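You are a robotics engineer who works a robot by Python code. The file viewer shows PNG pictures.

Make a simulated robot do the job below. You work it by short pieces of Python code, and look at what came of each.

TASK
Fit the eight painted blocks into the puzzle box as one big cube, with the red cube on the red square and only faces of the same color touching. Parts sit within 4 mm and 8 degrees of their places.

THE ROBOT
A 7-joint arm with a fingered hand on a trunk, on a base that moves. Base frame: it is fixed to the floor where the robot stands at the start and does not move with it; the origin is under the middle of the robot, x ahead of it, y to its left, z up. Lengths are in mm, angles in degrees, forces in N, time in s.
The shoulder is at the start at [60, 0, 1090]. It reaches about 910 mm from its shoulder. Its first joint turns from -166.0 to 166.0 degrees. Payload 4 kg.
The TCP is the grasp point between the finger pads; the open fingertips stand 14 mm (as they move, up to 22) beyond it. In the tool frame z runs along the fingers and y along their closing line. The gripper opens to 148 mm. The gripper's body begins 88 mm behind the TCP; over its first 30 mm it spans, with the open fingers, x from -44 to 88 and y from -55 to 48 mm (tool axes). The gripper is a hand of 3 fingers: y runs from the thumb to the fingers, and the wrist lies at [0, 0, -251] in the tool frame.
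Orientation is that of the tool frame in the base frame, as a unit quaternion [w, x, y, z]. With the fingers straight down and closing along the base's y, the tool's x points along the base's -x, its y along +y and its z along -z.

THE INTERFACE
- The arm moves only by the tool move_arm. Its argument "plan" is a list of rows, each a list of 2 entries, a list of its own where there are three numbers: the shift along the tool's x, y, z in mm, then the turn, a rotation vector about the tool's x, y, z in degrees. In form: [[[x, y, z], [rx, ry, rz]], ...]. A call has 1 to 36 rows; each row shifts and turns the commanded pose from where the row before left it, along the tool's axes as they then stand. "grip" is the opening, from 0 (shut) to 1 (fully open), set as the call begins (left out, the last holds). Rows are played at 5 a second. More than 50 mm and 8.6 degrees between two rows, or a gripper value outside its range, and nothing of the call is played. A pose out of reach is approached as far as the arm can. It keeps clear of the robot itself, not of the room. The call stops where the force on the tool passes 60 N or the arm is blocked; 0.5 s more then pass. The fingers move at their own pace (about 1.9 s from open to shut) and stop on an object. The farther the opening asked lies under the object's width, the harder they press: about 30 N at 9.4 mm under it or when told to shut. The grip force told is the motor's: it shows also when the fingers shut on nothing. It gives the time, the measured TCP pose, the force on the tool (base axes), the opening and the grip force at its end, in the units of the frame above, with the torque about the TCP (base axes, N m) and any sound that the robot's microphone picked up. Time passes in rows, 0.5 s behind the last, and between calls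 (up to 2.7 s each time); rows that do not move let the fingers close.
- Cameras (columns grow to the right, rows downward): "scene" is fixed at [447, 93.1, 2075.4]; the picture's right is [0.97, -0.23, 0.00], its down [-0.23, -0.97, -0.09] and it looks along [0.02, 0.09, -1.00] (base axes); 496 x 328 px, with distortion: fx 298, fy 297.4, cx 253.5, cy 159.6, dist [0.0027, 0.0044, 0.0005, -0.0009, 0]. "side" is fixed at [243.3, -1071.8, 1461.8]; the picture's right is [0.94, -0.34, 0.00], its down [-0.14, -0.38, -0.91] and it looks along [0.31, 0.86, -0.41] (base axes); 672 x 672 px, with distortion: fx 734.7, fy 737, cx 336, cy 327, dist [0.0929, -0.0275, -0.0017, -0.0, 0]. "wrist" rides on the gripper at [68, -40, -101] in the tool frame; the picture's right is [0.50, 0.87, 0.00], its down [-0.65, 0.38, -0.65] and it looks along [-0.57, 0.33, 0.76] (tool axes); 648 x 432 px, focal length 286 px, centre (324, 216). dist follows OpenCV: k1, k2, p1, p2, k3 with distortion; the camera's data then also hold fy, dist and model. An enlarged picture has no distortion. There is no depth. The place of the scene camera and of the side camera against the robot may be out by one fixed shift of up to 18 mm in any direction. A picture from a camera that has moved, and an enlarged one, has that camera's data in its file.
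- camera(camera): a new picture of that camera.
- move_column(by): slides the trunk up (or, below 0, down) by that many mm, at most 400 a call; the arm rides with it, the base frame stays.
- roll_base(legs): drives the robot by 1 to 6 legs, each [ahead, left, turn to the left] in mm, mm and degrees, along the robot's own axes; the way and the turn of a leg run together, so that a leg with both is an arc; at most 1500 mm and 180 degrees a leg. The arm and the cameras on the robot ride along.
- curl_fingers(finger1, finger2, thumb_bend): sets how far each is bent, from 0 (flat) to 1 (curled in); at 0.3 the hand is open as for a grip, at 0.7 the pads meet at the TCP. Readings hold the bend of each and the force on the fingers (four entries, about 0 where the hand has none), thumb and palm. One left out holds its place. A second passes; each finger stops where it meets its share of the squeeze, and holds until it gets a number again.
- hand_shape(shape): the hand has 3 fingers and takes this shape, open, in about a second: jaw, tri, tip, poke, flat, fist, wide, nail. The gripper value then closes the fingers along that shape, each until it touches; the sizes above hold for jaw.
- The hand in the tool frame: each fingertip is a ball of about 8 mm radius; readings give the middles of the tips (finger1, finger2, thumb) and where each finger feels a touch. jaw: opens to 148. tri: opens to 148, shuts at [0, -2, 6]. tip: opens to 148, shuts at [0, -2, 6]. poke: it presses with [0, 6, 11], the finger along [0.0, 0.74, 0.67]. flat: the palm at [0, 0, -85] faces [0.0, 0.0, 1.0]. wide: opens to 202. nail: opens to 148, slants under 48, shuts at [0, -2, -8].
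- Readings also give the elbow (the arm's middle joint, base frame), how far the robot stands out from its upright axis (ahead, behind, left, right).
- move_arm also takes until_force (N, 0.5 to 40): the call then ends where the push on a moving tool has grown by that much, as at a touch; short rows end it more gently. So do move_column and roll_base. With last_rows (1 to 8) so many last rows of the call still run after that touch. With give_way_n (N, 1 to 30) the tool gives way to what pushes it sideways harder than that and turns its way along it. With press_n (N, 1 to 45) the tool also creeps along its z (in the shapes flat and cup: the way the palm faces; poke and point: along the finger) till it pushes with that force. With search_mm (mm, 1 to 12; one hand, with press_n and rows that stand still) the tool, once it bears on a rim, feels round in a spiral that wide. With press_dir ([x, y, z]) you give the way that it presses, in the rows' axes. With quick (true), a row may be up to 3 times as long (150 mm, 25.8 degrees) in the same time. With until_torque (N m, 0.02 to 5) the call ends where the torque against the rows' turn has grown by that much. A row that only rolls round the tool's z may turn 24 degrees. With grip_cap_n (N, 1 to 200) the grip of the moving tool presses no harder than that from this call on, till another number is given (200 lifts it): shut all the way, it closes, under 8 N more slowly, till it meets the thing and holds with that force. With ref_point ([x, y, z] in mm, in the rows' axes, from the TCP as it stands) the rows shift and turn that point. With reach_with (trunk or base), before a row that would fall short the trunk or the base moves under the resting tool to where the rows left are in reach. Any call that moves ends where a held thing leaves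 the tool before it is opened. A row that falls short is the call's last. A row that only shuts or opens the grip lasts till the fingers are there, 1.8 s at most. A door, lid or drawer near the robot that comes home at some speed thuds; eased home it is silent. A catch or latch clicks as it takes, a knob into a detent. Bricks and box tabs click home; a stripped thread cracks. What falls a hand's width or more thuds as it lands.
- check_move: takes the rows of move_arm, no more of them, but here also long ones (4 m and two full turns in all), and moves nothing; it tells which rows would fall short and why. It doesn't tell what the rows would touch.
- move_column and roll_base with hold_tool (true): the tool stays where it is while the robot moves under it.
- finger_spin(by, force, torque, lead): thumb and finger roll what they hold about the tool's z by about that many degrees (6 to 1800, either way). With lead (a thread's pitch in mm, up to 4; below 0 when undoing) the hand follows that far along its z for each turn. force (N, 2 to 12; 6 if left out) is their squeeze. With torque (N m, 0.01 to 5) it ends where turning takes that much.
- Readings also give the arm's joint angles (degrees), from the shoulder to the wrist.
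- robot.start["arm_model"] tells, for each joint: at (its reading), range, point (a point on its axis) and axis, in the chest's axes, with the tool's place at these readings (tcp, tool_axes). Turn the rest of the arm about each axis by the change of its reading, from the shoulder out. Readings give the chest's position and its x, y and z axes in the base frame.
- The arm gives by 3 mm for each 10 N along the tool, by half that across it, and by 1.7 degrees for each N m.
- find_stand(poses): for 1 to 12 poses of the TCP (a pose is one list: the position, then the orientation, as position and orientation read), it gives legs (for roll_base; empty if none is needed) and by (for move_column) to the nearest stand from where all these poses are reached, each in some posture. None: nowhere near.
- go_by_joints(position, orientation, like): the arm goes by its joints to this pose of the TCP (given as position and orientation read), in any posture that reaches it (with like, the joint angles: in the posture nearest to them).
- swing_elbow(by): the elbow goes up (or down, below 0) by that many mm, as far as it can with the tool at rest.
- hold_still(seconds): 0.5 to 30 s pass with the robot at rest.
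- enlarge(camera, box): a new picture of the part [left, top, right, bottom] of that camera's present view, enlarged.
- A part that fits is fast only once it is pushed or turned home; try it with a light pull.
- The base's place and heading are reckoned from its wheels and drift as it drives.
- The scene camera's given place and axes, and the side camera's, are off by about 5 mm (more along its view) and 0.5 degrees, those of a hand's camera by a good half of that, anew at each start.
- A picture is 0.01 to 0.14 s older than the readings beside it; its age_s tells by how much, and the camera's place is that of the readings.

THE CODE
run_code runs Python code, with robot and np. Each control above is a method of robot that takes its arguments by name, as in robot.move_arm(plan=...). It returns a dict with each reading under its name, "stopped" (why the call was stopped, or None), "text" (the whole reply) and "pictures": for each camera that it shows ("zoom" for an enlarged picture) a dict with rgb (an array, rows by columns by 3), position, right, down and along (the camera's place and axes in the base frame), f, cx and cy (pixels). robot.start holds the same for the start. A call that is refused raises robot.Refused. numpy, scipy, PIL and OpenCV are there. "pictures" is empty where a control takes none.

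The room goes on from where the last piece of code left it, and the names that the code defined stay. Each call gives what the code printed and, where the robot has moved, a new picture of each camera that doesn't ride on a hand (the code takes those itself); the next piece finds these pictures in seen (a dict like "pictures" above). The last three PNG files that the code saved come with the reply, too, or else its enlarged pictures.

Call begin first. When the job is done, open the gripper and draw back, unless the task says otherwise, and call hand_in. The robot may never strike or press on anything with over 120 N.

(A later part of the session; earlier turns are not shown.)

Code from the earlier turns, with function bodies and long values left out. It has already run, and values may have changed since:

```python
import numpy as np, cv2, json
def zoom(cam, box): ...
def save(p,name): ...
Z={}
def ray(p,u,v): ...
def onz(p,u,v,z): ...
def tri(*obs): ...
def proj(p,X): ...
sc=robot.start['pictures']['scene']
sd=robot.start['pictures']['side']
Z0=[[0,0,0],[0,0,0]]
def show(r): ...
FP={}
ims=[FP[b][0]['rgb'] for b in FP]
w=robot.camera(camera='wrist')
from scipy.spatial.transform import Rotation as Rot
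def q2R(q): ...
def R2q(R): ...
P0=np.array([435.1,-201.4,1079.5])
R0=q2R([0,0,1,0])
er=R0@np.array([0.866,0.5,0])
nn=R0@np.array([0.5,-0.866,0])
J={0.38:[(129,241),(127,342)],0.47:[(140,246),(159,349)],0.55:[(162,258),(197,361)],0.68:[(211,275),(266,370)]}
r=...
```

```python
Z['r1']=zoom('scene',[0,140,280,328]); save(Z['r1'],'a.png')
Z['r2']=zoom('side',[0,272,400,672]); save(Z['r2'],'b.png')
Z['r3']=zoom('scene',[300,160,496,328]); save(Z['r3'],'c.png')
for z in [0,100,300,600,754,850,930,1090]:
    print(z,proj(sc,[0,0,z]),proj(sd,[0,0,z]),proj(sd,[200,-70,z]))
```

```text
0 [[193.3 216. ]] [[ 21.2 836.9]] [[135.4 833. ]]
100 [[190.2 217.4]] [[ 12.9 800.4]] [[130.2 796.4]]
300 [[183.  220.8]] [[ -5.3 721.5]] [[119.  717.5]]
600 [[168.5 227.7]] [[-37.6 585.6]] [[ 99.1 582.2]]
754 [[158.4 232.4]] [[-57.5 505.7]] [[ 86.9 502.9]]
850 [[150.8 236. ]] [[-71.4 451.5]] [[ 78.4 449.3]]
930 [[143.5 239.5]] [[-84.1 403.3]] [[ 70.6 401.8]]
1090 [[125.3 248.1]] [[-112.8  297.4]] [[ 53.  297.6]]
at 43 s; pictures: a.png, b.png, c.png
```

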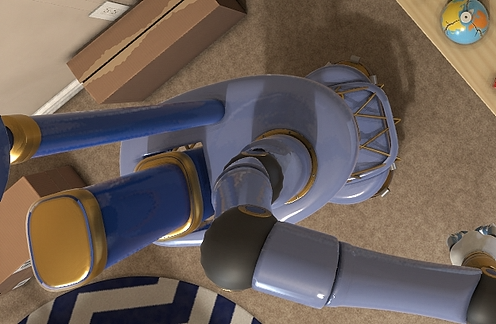

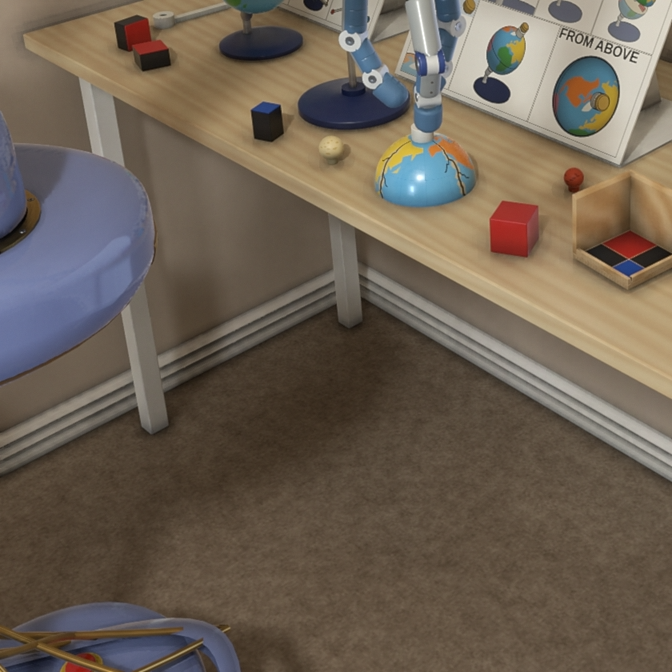

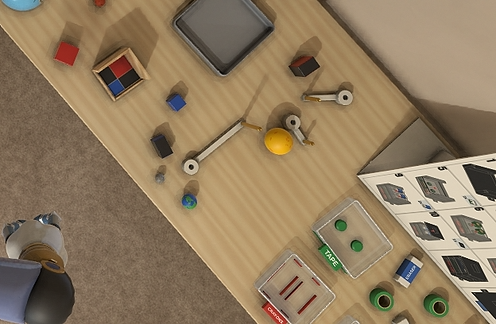

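```python
for uv,z in [((105,120),200),((139,148),200),((62,200),200),((35,177),200),((139,148),0),((176,82),0),((128,122),0),((0,220),0),((40,243),200),((45,252),0)]:
    print(uv,z,onz(sc,*uv,z))
last={'r':r}
def upd(r):
    if 'position' in r: last['r']=r
    return r
def pose():
    r=last['r']; return np.array(r['position'],float), q2R(r['orientation'])
def brief(r):
    R=q2R(r['orientation'])
    print('t',r['clock'],'pos',r['position'],'psi %.1f tilt %.1f'%(np.degrees(np.arctan2(R[1,1],R[0,1])),np.degrees(np.arccos(np.clip(-R[2,2],-1,1)))),'F',r.get('mean force',r['force']),'stop',r['stopped'],'j',r['joint angles'])
def fing(r):
    print('  ',r['shape'],'gap',r['finger_gap'],'gf',r['grip_force'],'bend',r['bend'],'ff',r['finger forces'],'tips',r['fingertips'], {k:v for k,v in r.items() if 'touch' in k or 'sound' in k or 'hear' in k})
r=upd(robot.hand_shape(shape='poke')); print(r['text'])
a=zoom('side',[160,230,320,390])['rgb']
save(robot.camera(camera='wrist')['pictures']['wrist'],'b.png')
r=upd(robot.curl_fingers(finger1=1,finger2=1,thumb_bend=0.45)); r=upd(robot.hold_still(seconds=1)); fing(r)
b=zoom('side',[160,230,320,390])['rgb']
r=upd(robot.curl_fingers(finger1=0,finger2=0,thumb_bend=0.6)); r=upd(robot.hold_still(seconds=2)); fing(r)
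c=zoom('side',[130,200,350,420])['rgb']
r=upd(robot.hand_shape(shape='flat')); fing(r)
d=zoom('side',[160,230,320,390])['rgb']
save(np.vstack([np.hstack([a,b]),np.hstack([c,d])]),'a.png')
r=upd(robot.hand_shape(shape='jaw'))
print(r.keys()); print(r['orientation'])
```

```text
(105, 120) 200 [-375.5  732.9  200. ]
(139, 148) 200 [-200.5  505.2  200. ]
(62, 200) 200 [-729.   295.5  200. ]
(35, 177) 200 [-867.3  476.   200. ]
(139, 148) 0 [-269.5  549.2    0. ]
(176, 82) 0 [ 82.3 956.4   0. ]
(128, 122) 0 [-308.3  749.4    0. ]
(0, 220) 0 [-1284.8   281.6     0. ]
(40, 243) 200 [-903.8   68.4  200. ]
(45, 252) 0 [-1025.     -1.1     0. ]
clock: 44.2
position: [435.1, -201.4, 1079.6]
orientation: [0.0, 0.0, 1.0, 0.0]
force: [0.8, 0.0, -0.4]
torque: [0.02, 0.02, 0.04]
finger_gap: 0.0
grip_force: 0.1
shape: poke
bend: [0.78, 0.79, 0.94]
finger forces: [0.1, 0.0, 0.0, 0.0, 0.1, 0.0]
fingertips: [[15.4, 9.0, -29.6], [-15.3, 7.8, -30.9], [0.4, 4.7, 4.5]]
joint angles: [17.7, 12.9, -12.5, 98.1, 3.0, 69.3, -121.0]
elbow: [160.6, -41.1, 1411.9]
trunk travel left (down, up): [-525.0, 65.0]
robot x, y, heading: [-0.7, -2.7, 0.0]
stands out: [506.0, 285.0, 342.0, 262.0]
chest position: [0.0, -1.1, 1090.8]
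chest axes: [[1.0, 0.0, 0.0], [0.0, 1.0, 0.0], [0.0, 0.0, 1.0]]
   fingers gap 35.9 gf 0.1 bend [0.79, 0.81, 0.38] ff [0.0, 0.0, 0.0, 0.0, 0.0, 0.0] tips [[8.1, -1.2, -21.0], [-7.3, -2.0, -22.0], [0.1, -45.9, 1.0]] {}
   fingers gap 110.5 gf 0.1 bend [0.04, 0.0, 0.61] ff [0.0, 0.1, 0.1, 0.0, 0.0, 0.0] tips [[96.6, 55.4, -12.4], [-98.0, 56.6, -14.3], [-0.6, -23.0, 3.4]] {}
   flat gap 0.0 gf 0.1 bend [0.57, 0.57, 0.76] ff [0.0, 0.0, 0.0, 0.0, 0.1, 0.0] tips [[18.6, 15.1, 15.9], [-20.2, 12.1, 16.3], [0.2, 30.4, -8.6]] {}
dict_keys(['stopped', 'text', 'clock', 'position', 'orientation', 'force', 'torque', 'finger_gap', 'grip_force', 'shape', 'bend', 'finger forces', 'fingertips', 'joint angles', 'elbow', 'trunk travel left (down, up)', 'robot x, y, heading', 'stands out', 'chest position', 'chest axes', 'pictures'])
[0.0, 0.0, 1.0, 0.0]
at 52 s; pictures: scene, side, b.png, a.png
```

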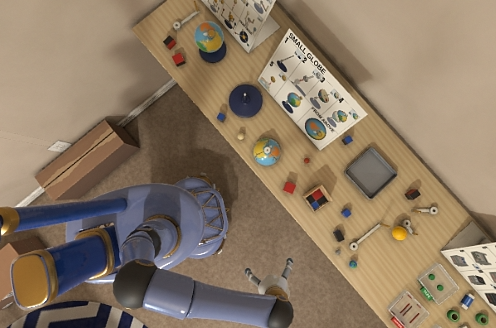

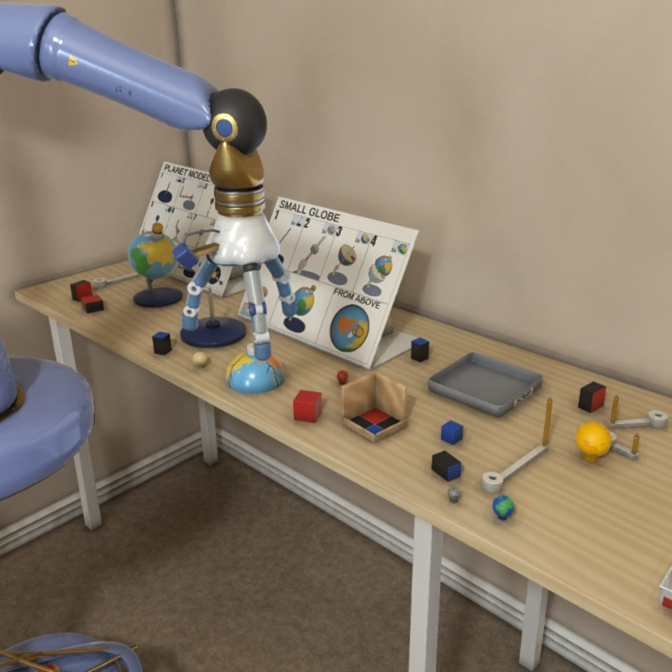

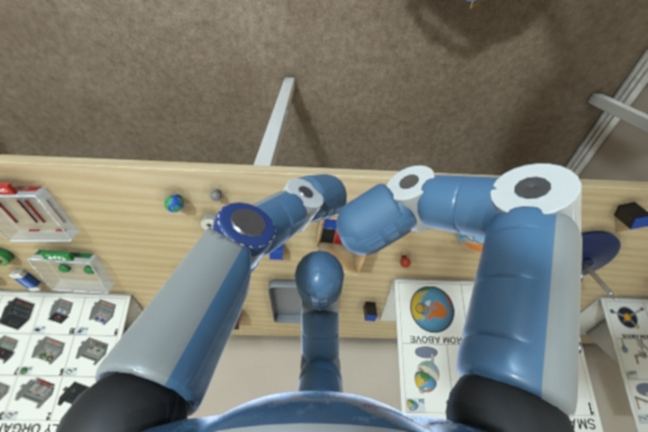

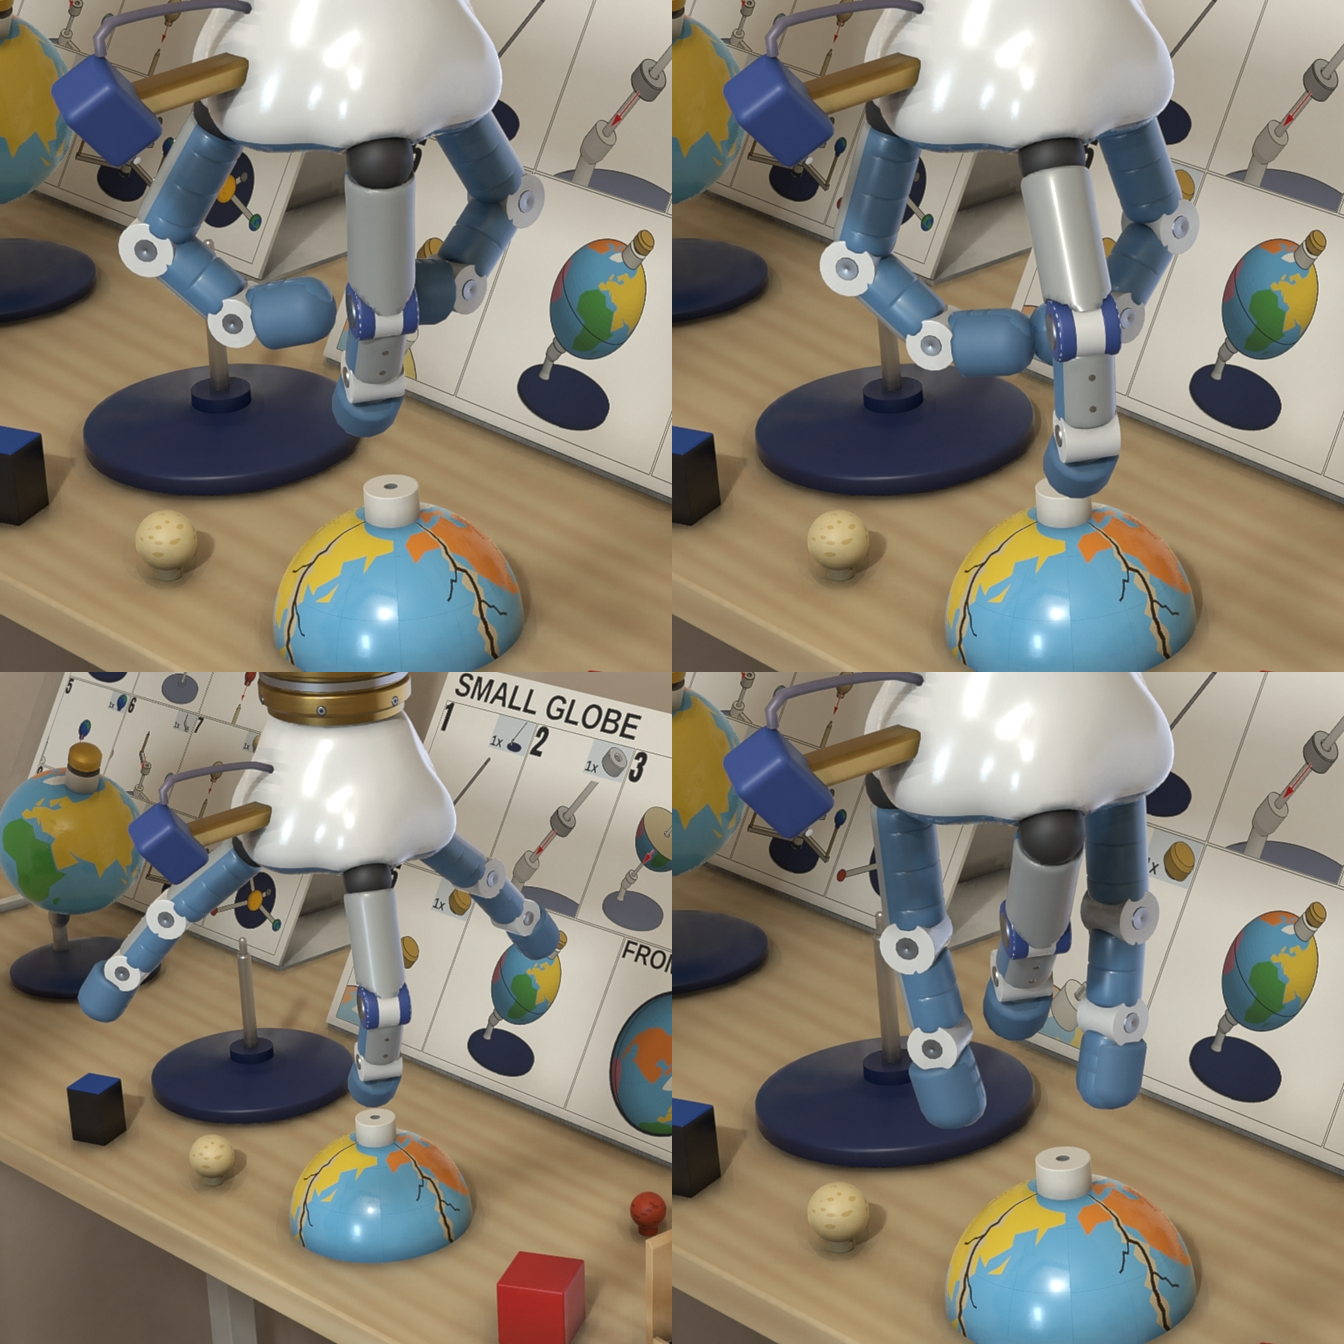

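```python
for uv in [(15,291),(415,500),(672,640)]: print(onz(sd,*uv,754), onz(sd,*uv,754)[:2]@[0.892,0.452])
r=upd(robot.roll_base(legs=[[0,0,26.9],[195,-420,0]])); print(r['text'])
save(robot.camera(camera='wrist')['pictures']['wrist'],'a.png')
```

```text
[ 70.7 915.5 754. ] 476.8805612437773
[ 673.3 -236.4  754. ] 493.7508168260273
[ 847.3 -576.   754. ] 495.4551455375132
clock: 55.9
position: [838.3, -266.9, 1078.6]
orientation: [0.0, -0.231, 0.973, 0.001]
force: [-0.1, 0.6, 0.2]
torque: [0.01, 0.01, 0.01]
finger_gap: 146.6
grip_force: 0.0
shape: jaw
bend: [0.3, 0.3, 0.31]
finger forces: [0.1, 0.1, 0.1, 0.1, 0.0, 0.0]
fingertips: [[70.9, 41.3, 4.9], [-70.9, 40.6, 6.3], [-0.3, -81.9, 5.7]]
joint angles: [17.7, 12.9, -12.5, 98.1, 3.0, 69.3, -121.0]
elbow: [525.1, -245.7, 1409.2]
trunk travel left (down, up): [-525.0, 65.0]
robot x, y, heading: [361.9, -280.7, 26.4]
stands out: [517.0, 340.0, 342.0, 309.0]
chest position: [360.8, -282.2, 1090.0]
chest axes: [[0.8933, 0.4495, -0.0002], [-0.4495, 0.8933, 0.0002], [0.0002, -0.0001, 1.0]]
at 56 s; pictures: scene, side, a.png
```

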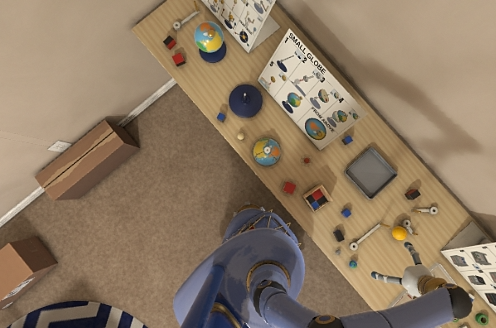

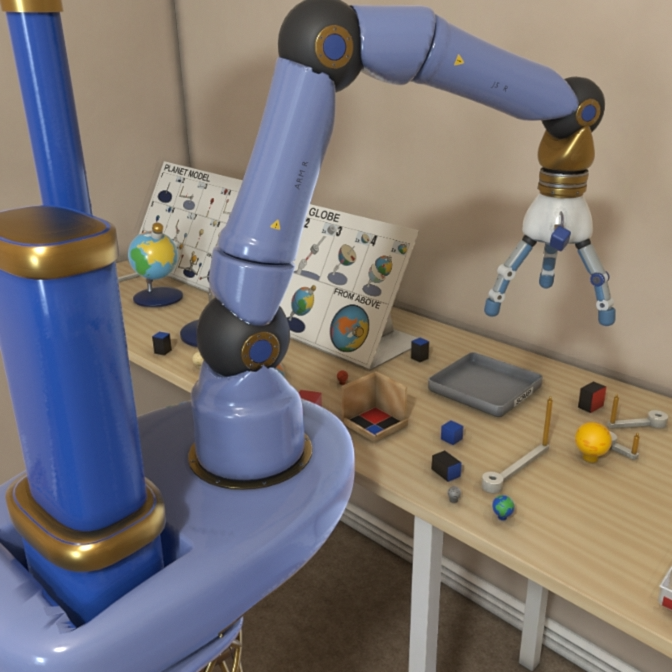

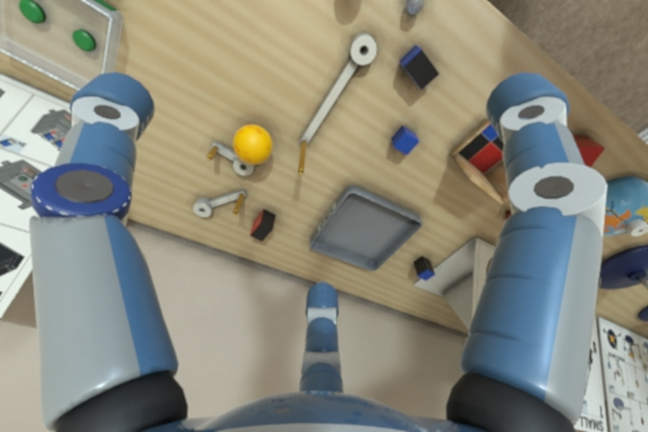

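```python
def Rz(a): return Rot.from_euler('z',a,degrees=True).as_matrix()
def toolR(psi,lean_y=0,lean_x=0):
    """psi: heading of tool +y. lean_y>0: wrist leans toward tool +y side; lean_x>0: wrist leans toward tool +x side"""
    y=np.array([np.cos(np.radians(psi)),np.sin(np.radians(psi)),0]); z=np.array([0,0,-1.]); x=np.cross(y,z)
    R=np.stack([x,y,z],1)
    return R@Rot.from_rotvec(np.radians([lean_y,0,0])).as_matrix()@Rot.from_rotvec(np.radians([0,-lean_x,0])).as_matrix()
def rows_to(p0,R0,p1,R1,step=30,rot=6,ease=True,rv=None,nmin=1):
    d=np.array(p1,float)-p0
    if rv is None: rv=Rot.from_matrix(R0.T@R1).as_rotvec()
    k=1.5 if ease else 1.0
    n=int(max(nmin,np.ceil(k*np.linalg.norm(d)/step),np.ceil(k*np.degrees(np.linalg.norm(rv))/rot)))
    rows=[];pp=p0;RR=R0
    for i in range(1,n+1):
        s=i/n
        if ease: s=s*s*(3-2*s)
        p=p0+d*s;R=R0@Rot.from_rotvec(rv*s).as_matrix()
        rows.append([[float(a) for a in RR.T@(p-pp)],[float(a) for a in np.degrees(Rot.from_matrix(RR.T@R).as_rotvec())]])
        pp,RR=p,R
    return rows
def play(rows,quiet=False,**kw):
    r=None
    for i in range(0,len(rows),36):
        r=upd(robot.move_arm(plan=rows[i:i+36],**kw))
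        if r['stopped']: print('STOPPED',r['stopped']); break
    if not quiet: brief(r)
    return r
def goto(p,R=None,step=40,rot=8,quiet=False,check=True,ease=True,settle=1,**kw):
    p0,R0=pose()
    if R is None: R=R0
    rows=rows_to(p0,R0,p,R,step,rot,ease)
    if check and np.linalg.norm(np.array(p)-p0)+3*np.degrees(Rot.from_matrix(R0.T@R).magnitude())>40:
        c=robot.check_move(plan=rows_to(p0,R0,p,R,60,15,False))
        last['check']=c
        if not okcheck(c): raise RuntimeError('check: '+c['text'])
    r=play(rows+[Z0]*settle,quiet=True,**kw)
    p1,R1=pose()
    if not quiet:
        brief(r); print('   err',p1-p,np.round(np.degrees(Rot.from_matrix(R1@R.T).as_rotvec()),2))
    return r
p0,R0=pose()
print(toolR(90,20)[:,2],toolR(90,0,20)[:,2],toolR(90))
c=robot.check_move(plan=rows_to(p0,R0,[720,-60,1000],toolR(20),60,15,False)); print(c)
c=robot.check_move(plan=rows_to(p0,R0,[1113,-94,800],toolR(20),60,15,False)); print(c)
```

```text
[-0.  -0.3 -0.9] [ 0.3 -0.  -0.9] [[-1.  0.  0.]
 [ 0.  1.  0.]
 [ 0.  0. -1.]]
{'stopped': None, 'text': 'every row is in reach\nfingertips at the last pose, as now bent (base frame): [[734.0, 21.0, 994.0], [783.0, -113.0, 994.0], [643.0, -88.0, 994.0]]', 'every row is in reach': '', 'fingertips at the last pose, as now bent (base frame)': [[734.0, 21.0, 994.0], [783.0, -113.0, 994.0], [643.0, -88.0, 994.0]], 'pictures': {}}
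{'stopped': None, 'text': 'would fall short: row 7, 8 (row 7: the arm is stretched; short by 21.0 mm and 5.0 degrees; no clear posture reaches the last pose from here; it does with the base 200.0 mm ahead and 0.0 to the left; it does with the tool turned by [10.0, -28.0, 0.0] degrees about the base axes; with reach_with the robot looks for a place from which the rows are in reach)\nfingertips at the last pose, as now bent (base frame): [[1128.0, -14.0, 794.0], [1176.0, -147.0, 794.0], [1036.0, -122.0, 794.0]]', 'would fall short': 'row 7, 8 (row 7: the arm is stretched; short by 21.0 mm and 5.0 degrees; no clear posture reaches the last pose from here; it does with the base 200.0 mm ahead and 0.0 to the left; it does with the tool turned by [10.0, -28.0, 0.0] degrees about the base axes; with reach_with the robot looks for a place from which the rows are in reach)', 'fingertips at the last pose, as now bent (base frame)': [[1128.0, -14.0, 794.0], [1176.0, -147.0, 794.0], [1036.0, -122.0, 794.0]], 'pictures': {}}
at 56 s; pictures: scene, side
```

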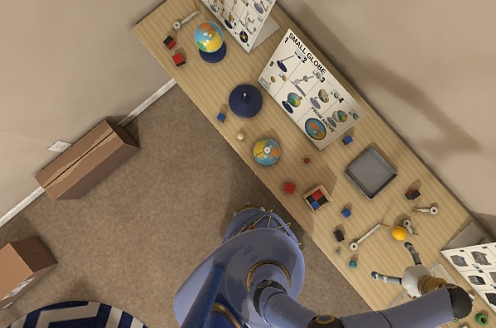

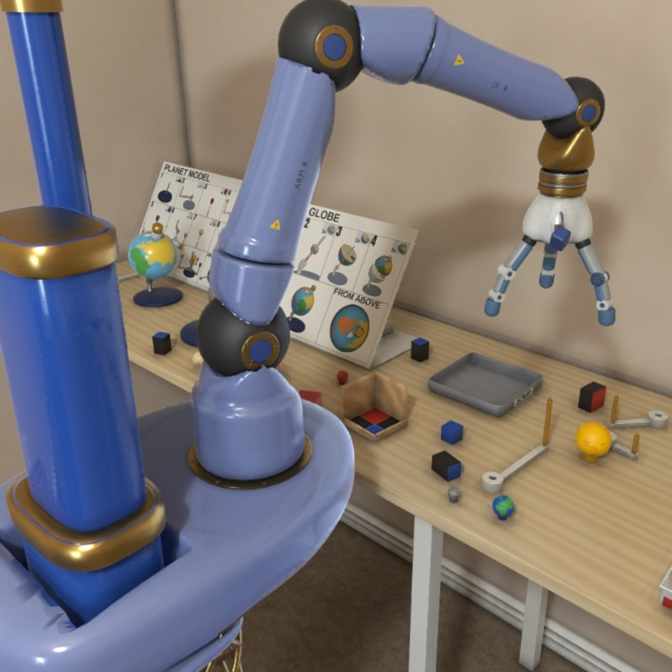

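```python
def okcheck(c): return c['text'].startswith('every row is in reach')
def wrist():
    r=robot.camera(camera='wrist'); p=r['pictures']['wrist']; p['tool']=pose(); p['tips']=np.array(last['r']['fingertips']); return p
def wzoom(X,half,full=None):
    """enlarged wrist picture around world point X covering +-half mm"""
    if full is None: full=wrist()
    uv=proj(full,X)[0]; dist=(np.array(X)-full['position'])@full['along']
    h=max(36,half*full['f']/dist); h=min(h,215); w=h*1.5
    cu=np.clip(uv[0],w,648-w); cv=np.clip(uv[1],h,432-h)
    p=zoom('wrist',[int(round(cu-w)),int(round(cv-h)),int(round(cu+w)),int(round(cv+h))]); p['tool']=pose(); p['tips']=np.array(last['r']['fingertips'])
    return p
def mont(ps,nc=2):
    ims=[p['rgb'] if isinstance(p,dict) else p for p in ps]
    H=max(i.shape[0] for i in ims);W=max(i.shape[1] for i in ims)
    nr=(len(ims)+nc-1)//nc
    out=np.zeros((H*nr,W*min(nc,len(ims)),3),np.uint8)
    for k,i in enumerate(ims): out[(k//nc)*H:(k//nc)*H+i.shape[0],(k%nc)*W:(k%nc)*W+i.shape[1]]=i
    return out
BX=np.array([697,-20,775.])
CAL=[]
goto([720,-60,1000],toolR(116))
goto([700,-20,900],toolR(116))
CAL.append(wzoom(BX,70)); f0=wrist()
goto([700,-20,900],toolR(56))
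CAL.append(wzoom(BX,70))
save(mont(CAL+[f0,wrist()]),'a.png')
print({k:v for k,v in CAL[0].items() if k!='rgb'})
```

```text
t 58.4 pos [721.2, -60.4, 1000.8] psi 116.2 tilt 0.4 F [0.2, 1.5, -1.0] stop None j [-4.2, 8.1, 1.8, 119.2, -0.7, 52.7, -83.0]
   err [ 1.2 -0.4  0.8] [-0.3 -0.3  0.2]
t 59.9 pos [697.9, -17.0, 899.1] psi 115.7 tilt 0.5 F [-0.5, -0.2, -0.7] stop None j [-9.3, 20.7, 4.0, 123.8, -1.7, 35.6, -74.4]
   err [-2.1  3.  -0.9] [ 0.4  0.3 -0.3]
t 62.5 pos [698.8, -21.9, 900.1] psi 56.0 tilt 0.2 F [-1.0, -0.3, 0.6] stop None j [-20.4, 20.5, -9.0, 124.2, 5.2, 35.5, -21.7]
   err [-1.2 -1.9  0.1] [ 0.1 -0.1  0. ]
{'position': array([ 655. ,  -84. , 1001.4]), 'right': array([-0.8,  0.6,  0. ]), 'down': array([0.4, 0.6, 0.7]), 'along': array([ 0.4,  0.5, -0.8]), 'f': 679.7, 'cx': 324.0, 'cy': 493.7, 'age_s': 0.029, 'tool': (array([697.9, -17. , 899.1]), array([[-0.9, -0.4, -0. ],
       [-0.4,  0.9,  0. ],
       [ 0. ,  0. , -1. ]])), 'tips': array([[ 70.9,  41.3,   4.9],
       [-70.9,  40.6,   6.3],
       [ -0.3, -81.9,   5.7]])}
at 63 s; pictures: scene, side, a.png
```

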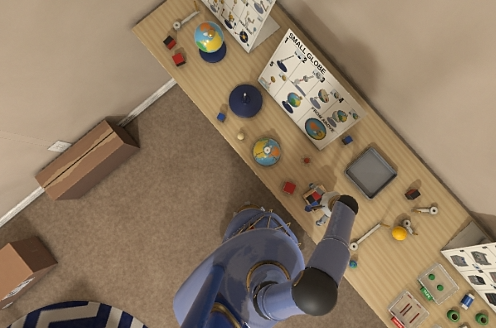

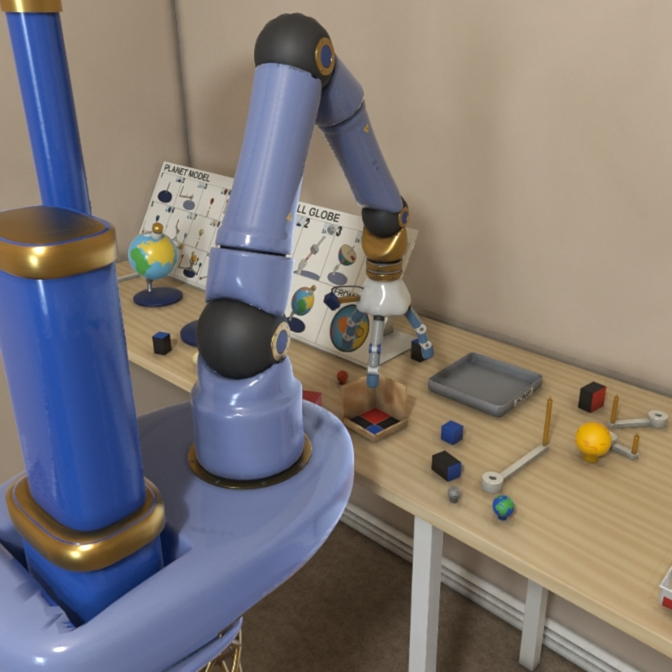

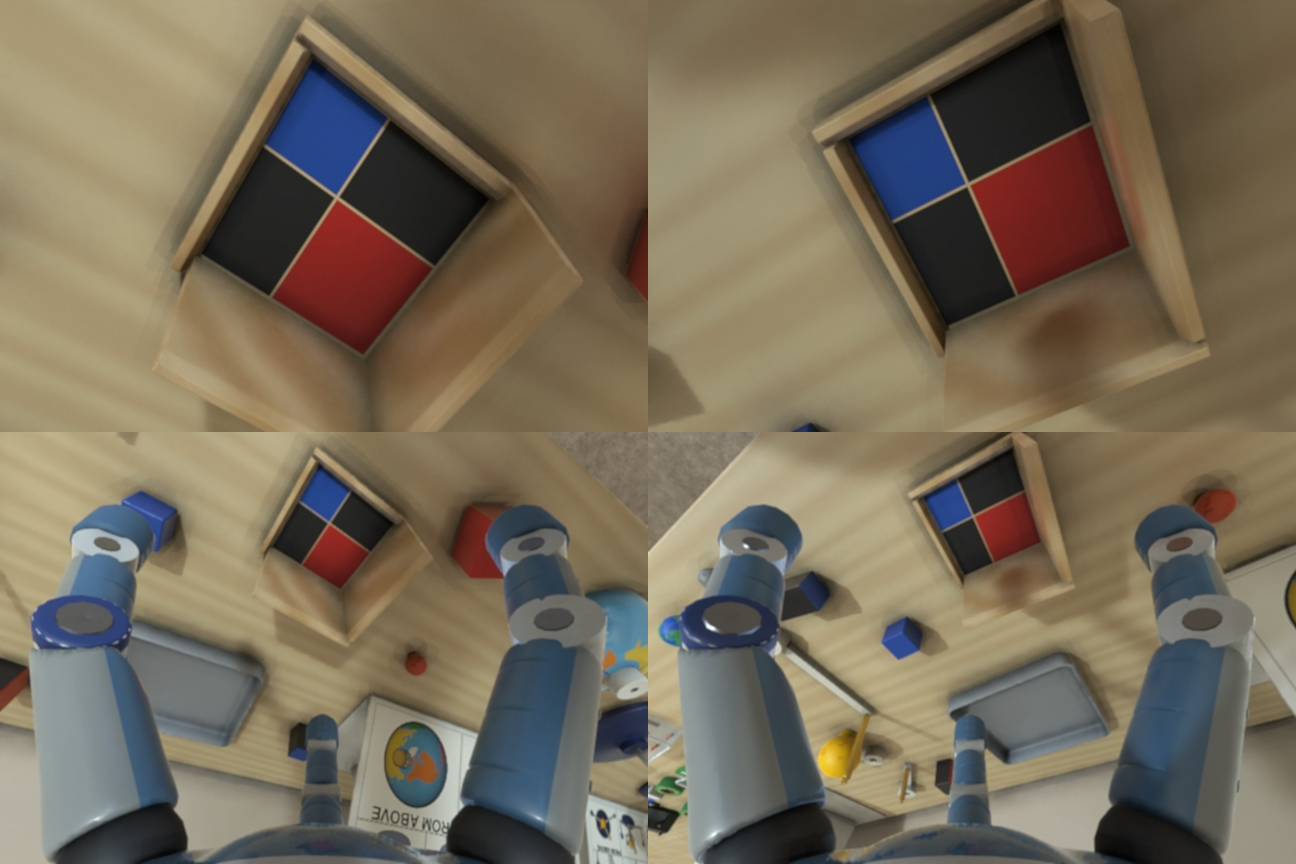

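```python
r=upd(robot.hold_still(seconds=1)); brief(r)
print(robot.camera(camera='wrist')['text'])
for i in range(3):
    goto([700,-20,900],toolR(56),settle=2)
CAL=[]
def calview(p,R,X=BX,half=70):
    goto(p,R,settle=2); r=upd(robot.hold_still(seconds=0.5)); print('     settled',pose()[0]-p)
    CAL.append(wzoom(X,half))
calview([680,-40,890],toolR(56))
calview([680,-20,880],toolR(0))
calview([690,-20,880],toolR(-70))
save(mont(CAL),'a.png')
```

```text
t 63.5 pos [698.9, -21.9, 900.0] psi 56.2 tilt 0.2 F [0.17, 0.22, -0.09] stop None j [-20.3, 20.5, -9.0, 124.2, 5.2, 35.5, -21.8]
taken
t 64.2 pos [702.3, -21.7, 900.4] psi 56.2 tilt 0.0 F [0.05, 0.07, 0.21] stop None j [-20.4, 20.7, -9.0, 123.7, 5.2, 35.8, -21.6]
   err [ 2.3 -1.7  0.4] [0.  0.  0.2]
t 64.9 pos [700.2, -19.4, 899.0] psi 56.2 tilt 0.0 F [0.33, 0.09, -0.16] stop None j [-20.7, 20.9, -8.9, 123.8, 5.2, 35.6, -21.3]
   err [ 0.2  0.6 -1. ] [0.  0.  0.2]
t 65.6 pos [697.2, -20.0, 900.8] psi 55.6 tilt 0.2 F [-0.1, -0.17, -0.14] stop None j [-20.9, 20.5, -9.1, 124.0, 5.2, 35.8, -20.7]
   err [-2.8  0.   0.8] [-0.1 -0.2 -0.4]
t 66.5 pos [682.2, -38.7, 890.6] psi 56.2 tilt 0.4 F [-0.11, -0.22, -0.28] stop None j [-19.6, 19.1, -8.6, 129.2, 5.8, 32.2, -22.7]
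   err [2.2 1.3 0.6] [0.2 0.3 0.2]
     settled [2.2 1.3 0.7]
t 69.7 pos [679.2, -20.7, 878.5] psi 0.1 tilt 0.3 F [-0.33, -0.02, 0.44] stop None j [-35.1, 23.2, -23.0, 127.6, 16.6, 32.1, 26.4]
   err [-0.8 -0.7 -1.5] [-0.3  0.   0.1]
     settled [-0.7 -0.7 -1.4]
t 73.5 pos [690.4, -20.5, 881.2] psi -70.3 tilt 0.1 F [-0.33, -0.36, 0.15] stop None j [-47.5, 27.6, -39.1, 125.8, 29.8, 36.0, 83.8]
   err [ 0.4 -0.5  1.2] [-0.1 -0.  -0.3]
     settled [ 0.5 -0.5  1.1]
at 74 s; pictures: scene, side, a.png
```

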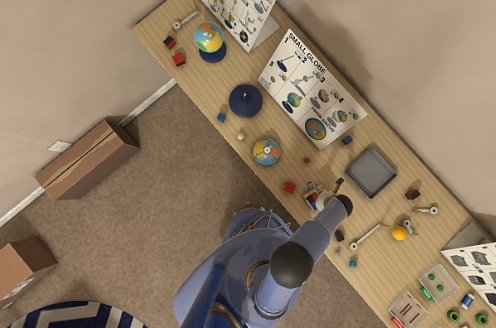

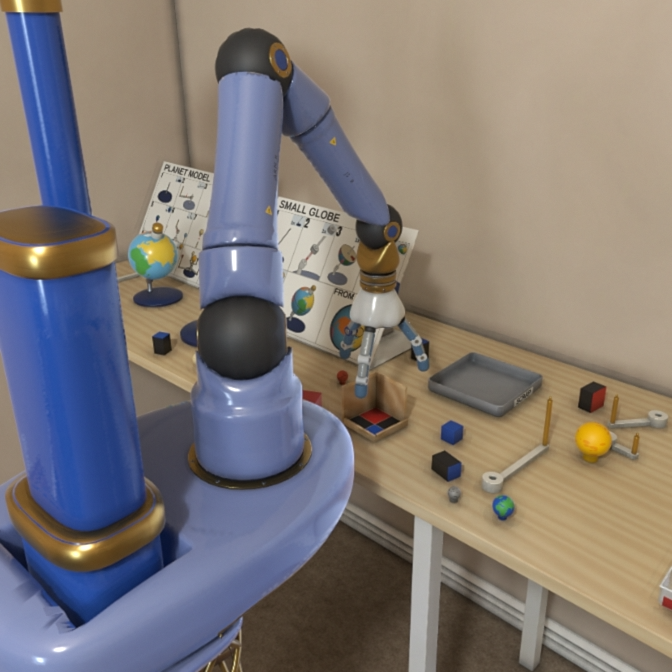

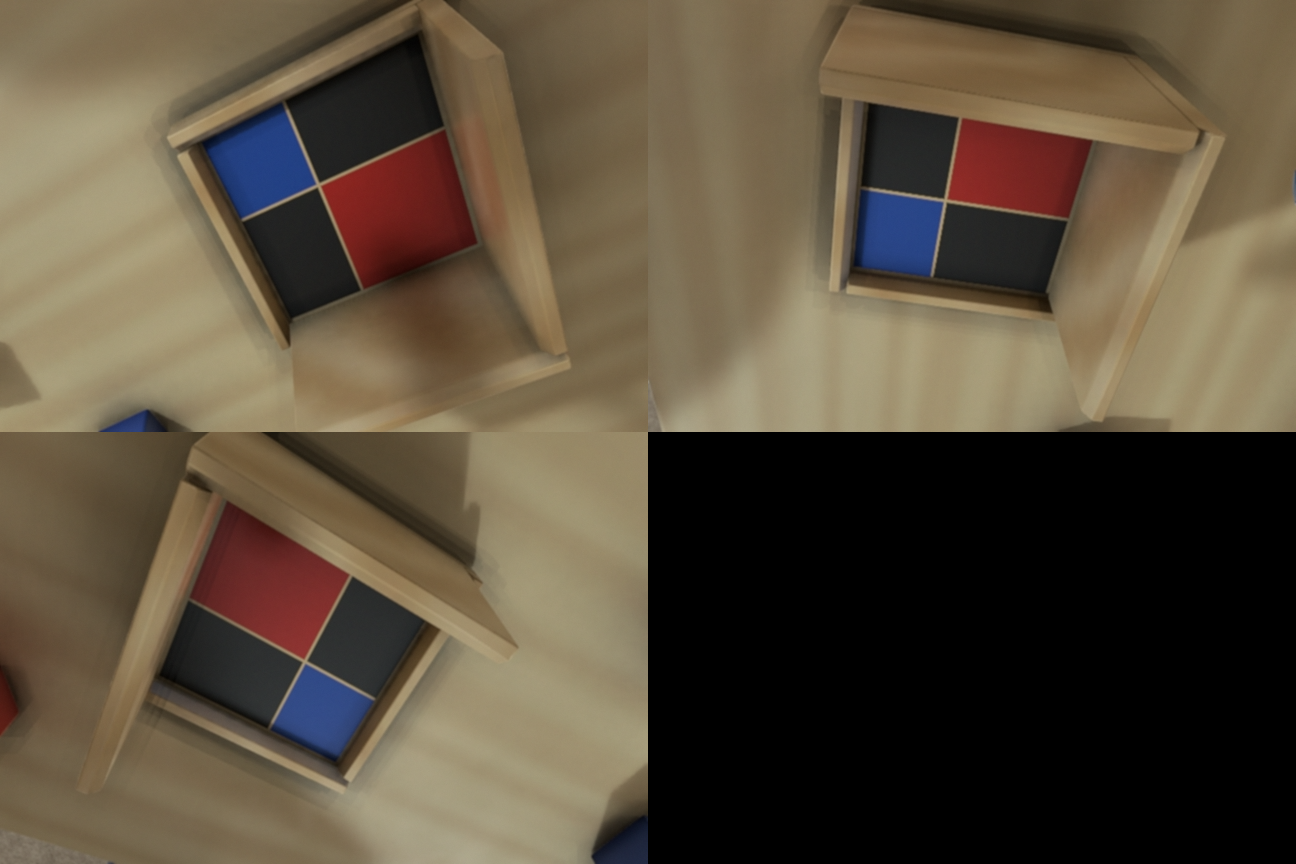

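```python
full=wrist(); uv=proj(full,[697,-24,762])[0]; print(uv)
bx=[int(uv[0]-54),int(max(0,uv[1]-36)),int(uv[0]+54),int(max(0,uv[1]-36))+72]
ref=None; log=[]
def gray(p): return cv2.cvtColor(p['rgb'],cv2.COLOR_RGB2GRAY).astype(np.float32)
for k,dv in enumerate([[0,0,0],[0,0,0],[10,0,0],[-10,0,0],[0,10,0],[0,-10,0],[0,0,-10],[10,0,0],[2,0,0],[0,0,0]]):
    dv=np.array(dv,float)
    r=play([[list(dv),[0,0,0]],Z0,[list(-dv),[0,0,0]],Z0,Z0],quiet=True)
    p=zoom('wrist',bx); g=gray(p)
    if ref is None: ref=g; pr=np.array(r['position']); q0=p
    T=ref[116:316,224:424]
    m=cv2.matchTemplate(g,T,cv2.TM_CCOEFF_NORMED); _,_,_,loc=cv2.minMaxLoc(m)
    pred=proj(p,onz(q0,324,216,762))[0]-[324,216]
    print(dv,'dpos',np.array(r['position'])-pr,'img shift px',np.array(loc)-[224,116],'pred from readings',pred,'px/mm %.1f'%(p['f']/220), r['orientation'])
save(p,'a.png')
```

```text
[332.6 101.5]
[0. 0. 0.] dpos [0. 0. 0.] img shift px [0 0] pred from readings [ 0.1 -0.1] px/mm 7.8 [0.001, 0.985, 0.171, 0.0]
[0. 0. 0.] dpos [-0.1  0.   0. ] img shift px [0 0] pred from readings [ 0.1 -0.1] px/mm 7.8 [0.001, 0.985, 0.171, 0.0]
[10.  0.  0.] dpos [-0.3  1.3 -1.3] img shift px [-2  6] pred from readings [ 0.1 23.6] px/mm 7.8 [0.001, 0.985, 0.171, 0.001]
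[-10.   0.   0.] dpos [-1.6  0.5 -0.1] img shift px [-4 -1] pred from readings [ 9.2 19. ] px/mm 7.8 [0.001, 0.985, 0.171, 0.0]
[ 0. 10.  0.] dpos [-0.1  0.6 -1.1] img shift px [ 3 -2] pred from readings [ 9.1 18. ] px/mm 7.8 [0.001, 0.985, 0.171, 0.0]
[  0. -10.   0.] dpos [ 0.4 -0.1 -2.2] img shift px [-3 -2] pred from readings [ 1.6 19.1] px/mm 7.8 [0.0, 0.985, 0.171, 0.0]
[  0.   0. -10.] dpos [ 0.6 -0.4 -1.8] img shift px [-6 -4] pred from readings [-1.2 16.8] px/mm 7.8 [0.001, 0.985, 0.171, 0.0]
[10.  0.  0.] dpos [ 0.7 -0.2 -1.1] img shift px [-4  4] pred from readings [-0.1 24.8] px/mm 7.8 [0.001, 0.985, 0.171, 0.001]
[2. 0. 0.] dpos [1.2 1.3 0.4] img shift px [-10   6] pred from readings [ 0.7 11.7] px/mm 7.8 [0.001, 0.985, 0.171, 0.0]
[0. 0. 0.] dpos [1.2 1.3 0.4] img shift px [-9  6] pred from readings [ 0.7 11.6] px/mm 7.8 [0.001, 0.985, 0.171, 0.0]
at 85 s; pictures: scene, side, a.png
```

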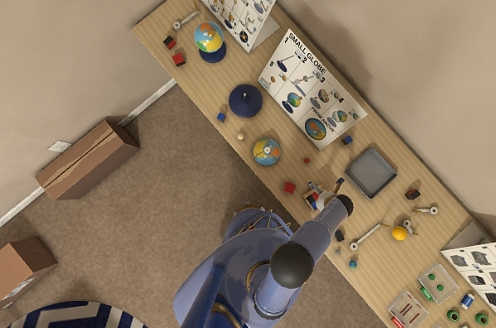

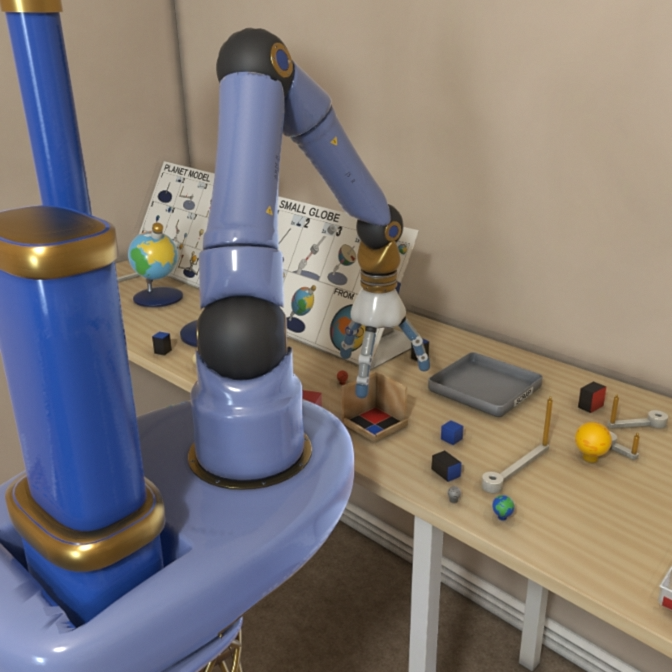

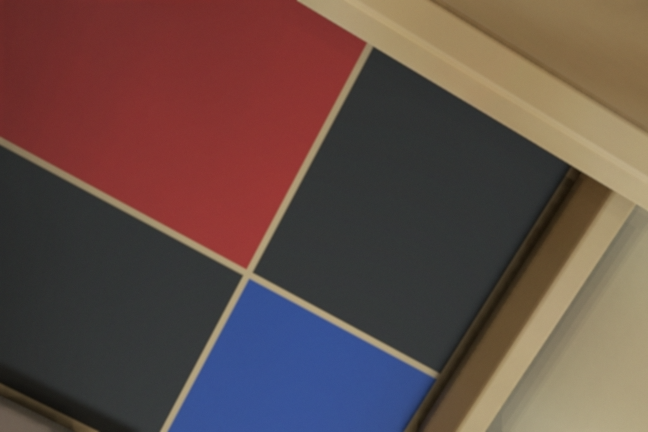

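```python
np.set_printoptions(precision=2,suppress=True,linewidth=170)
def camR(p): return np.stack([p['right'],p['down'],p['along']],1)
def rel(p):
    P,R=p['tool']; return R.T@(p['position']-P), R.T@camR(p)
for p in CAL:
    t,Rr=rel(p); print(t,np.degrees(Rot.from_matrix(Rr).as_rotvec()))
for k,dv in enumerate([[3,0,0],[-3,0,0],[3,0,0],[-3,0,0],[0,3,0],[0,-3,0],[0,3,0],[0,-3,0],[0,0,-3],[0,0,3],[0,0,-3],[0,0,3],[1,0,0],[1,0,0],[1,0,0],[-1,0,0],[-1,0,0],[-1,0,0]]):
    r=play([[dv,[0,0,0]],Z0,Z0],quiet=True)
    p=zoom('wrist',bx); g=gray(p); p['tool']=pose()
    m=cv2.matchTemplate(g,T,cv2.TM_CCOEFF_NORMED); _,_,_,loc=cv2.minMaxLoc(m)
    pred=proj(p,onz(q0,324,216,762))[0]-[324,216]
    t,Rr=rel(p)
    print(dv,'dpos',pose()[1].T@(np.array(r['position'])-pr),'img',np.array(loc)-[224,116],'pred',pred,'cam in tool',t,'camrot',np.degrees(Rot.from_matrix(camR(p)@camR(q0).T).as_rotvec()))
```

```text
[  68.56  -38.86 -101.74] [-36.81 -21.5   57.39]
[  67.63  -39.11 -102.98] [-36.98 -21.34  57.46]
[  67.94  -38.66 -102.4 ] [-36.98 -21.35  57.37]
[3, 0, 0] dpos [4.45 0.63 0.4 ] img [-19  21] pred [-6.59 38.07] cam in tool [  68.01  -40.34 -101.6 ] camrot [ 0.08  0.12 -0.02]
[-3, 0, 0] dpos [ 0.58 -0.43  1.3 ] img [-7  3] pred [-3.51 11.64] cam in tool [  69.08  -38.57 -104.2 ] camrot [ 0.02  0.03 -0.03]
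[3, 0, 0] dpos [2.9  0.51 0.5 ] img [-16  18] pred [-9.09 23.62] cam in tool [  67.8   -39.46 -101.4 ] camrot [-0.01  0.03  0.06]
[-3, 0, 0] dpos [ 0.81 -2.26  0.4 ] img [-2  3] pred [ 8.86 15.06] cam in tool [  68.12  -38.28 -102.3 ] camrot [0.   0.04 0.1 ]
[0, 3, 0] dpos [ 0.6  1.6 -0.5] img [-22  -8] pred [-9.31  1.88] cam in tool [  68.26  -38.97 -100.3 ] camrot [-0.01  0.16  0.07]
[0, -3, 0] dpos [-0.02 -0.54 -0.6 ] img [-4 -1] pred [-7.25 15.94] cam in tool [  69.37  -37.62 -100.2 ] camrot [ 0.12 -0.02  0.05]
[0, 3, 0] dpos [0.44 1.75 1.  ] img [-19 -10] pred [-15.29   2.92] cam in tool [  68.53  -38.24 -102.  ] camrot [0.1  0.09 0.06]
[0, -3, 0] dpos [ 0.27 -2.24  0.1 ] img [ 4 -5] pred [-3.87 12.49] cam in tool [  69.04  -36.68 -101.7 ] camrot [0.02 0.05 0.19]
[0, 0, -3] dpos [-1.24 -0.97 -3.4 ] img [  5 -11] pred [2.28 5.73] cam in tool [  70.5   -38.39 -101.  ] camrot [0.07 0.1  0.05]
[0, 0, 3] dpos [-0.2   0.57 -0.9 ] img [-2  0] pred [9.46 2.29] cam in tool [  67.57  -40.29 -100.8 ] camrot [0.03 0.03 0.16]
[0, 0, -3] dpos [-1.02  0.49 -2.1 ] img [ -5 -15] pred [-0.62 -9.15] cam in tool [  68.93  -39.05 -103.2 ] camrot [-0.01  0.01 -0.01]
[0, 0, 3] dpos [ 0.13 -0.38 -0.2 ] img [-5 -4] pred [-1.8  10.29] cam in tool [  68.78  -38.04 -101.3 ] camrot [0.15 0.09 0.14]
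[1, 0, 0] dpos [ 1.06 -0.89  0.4 ] img [-7  7] pred [ 1.66 19.33] cam in tool [  68.57  -38.65 -101.1 ] camrot [0.04 0.08 0.02]
[1, 0, 0] dpos [ 0.68 -2.2   1.  ] img [-8 13] pred [-3.97 31.54] cam in tool [  70.8   -37.74 -102.6 ] camrot [0.04 0.06 0.05]
[1, 0, 0] dpos [ 2.06 -0.11 -0.8 ] img [-14  15] pred [-14.66  35.08] cam in tool [  70.67  -38.86 -101.3 ] camrot [0.07 0.09 0.09]
[-1, 0, 0] dpos [ 1.2 -0.1 -0. ] img [-14  10] pred [-8.72 23.87] cam in tool [  70.35  -38.86 -102.4 ] camrot [0.05 0.16 0.09]
[-1, 0, 0] dpos [ 1.2 -0.1 -0. ] img [-14  10] pred [-8.37 23.3 ] cam in tool [  70.26  -38.89 -102.4 ] camrot [0.04 0.16 0.1 ]
[-1, 0, 0] dpos [0.01 0.85 0.7 ] img [-10   1] pred [-3.12 26.56] cam in tool [  70.11  -40.86 -100.6 ] camrot [-0.08 -0.04  0.12]
at 98 s; pictures: scene, side, 168_zoom.png, 170_zoom.png, 172_zoom.png
```

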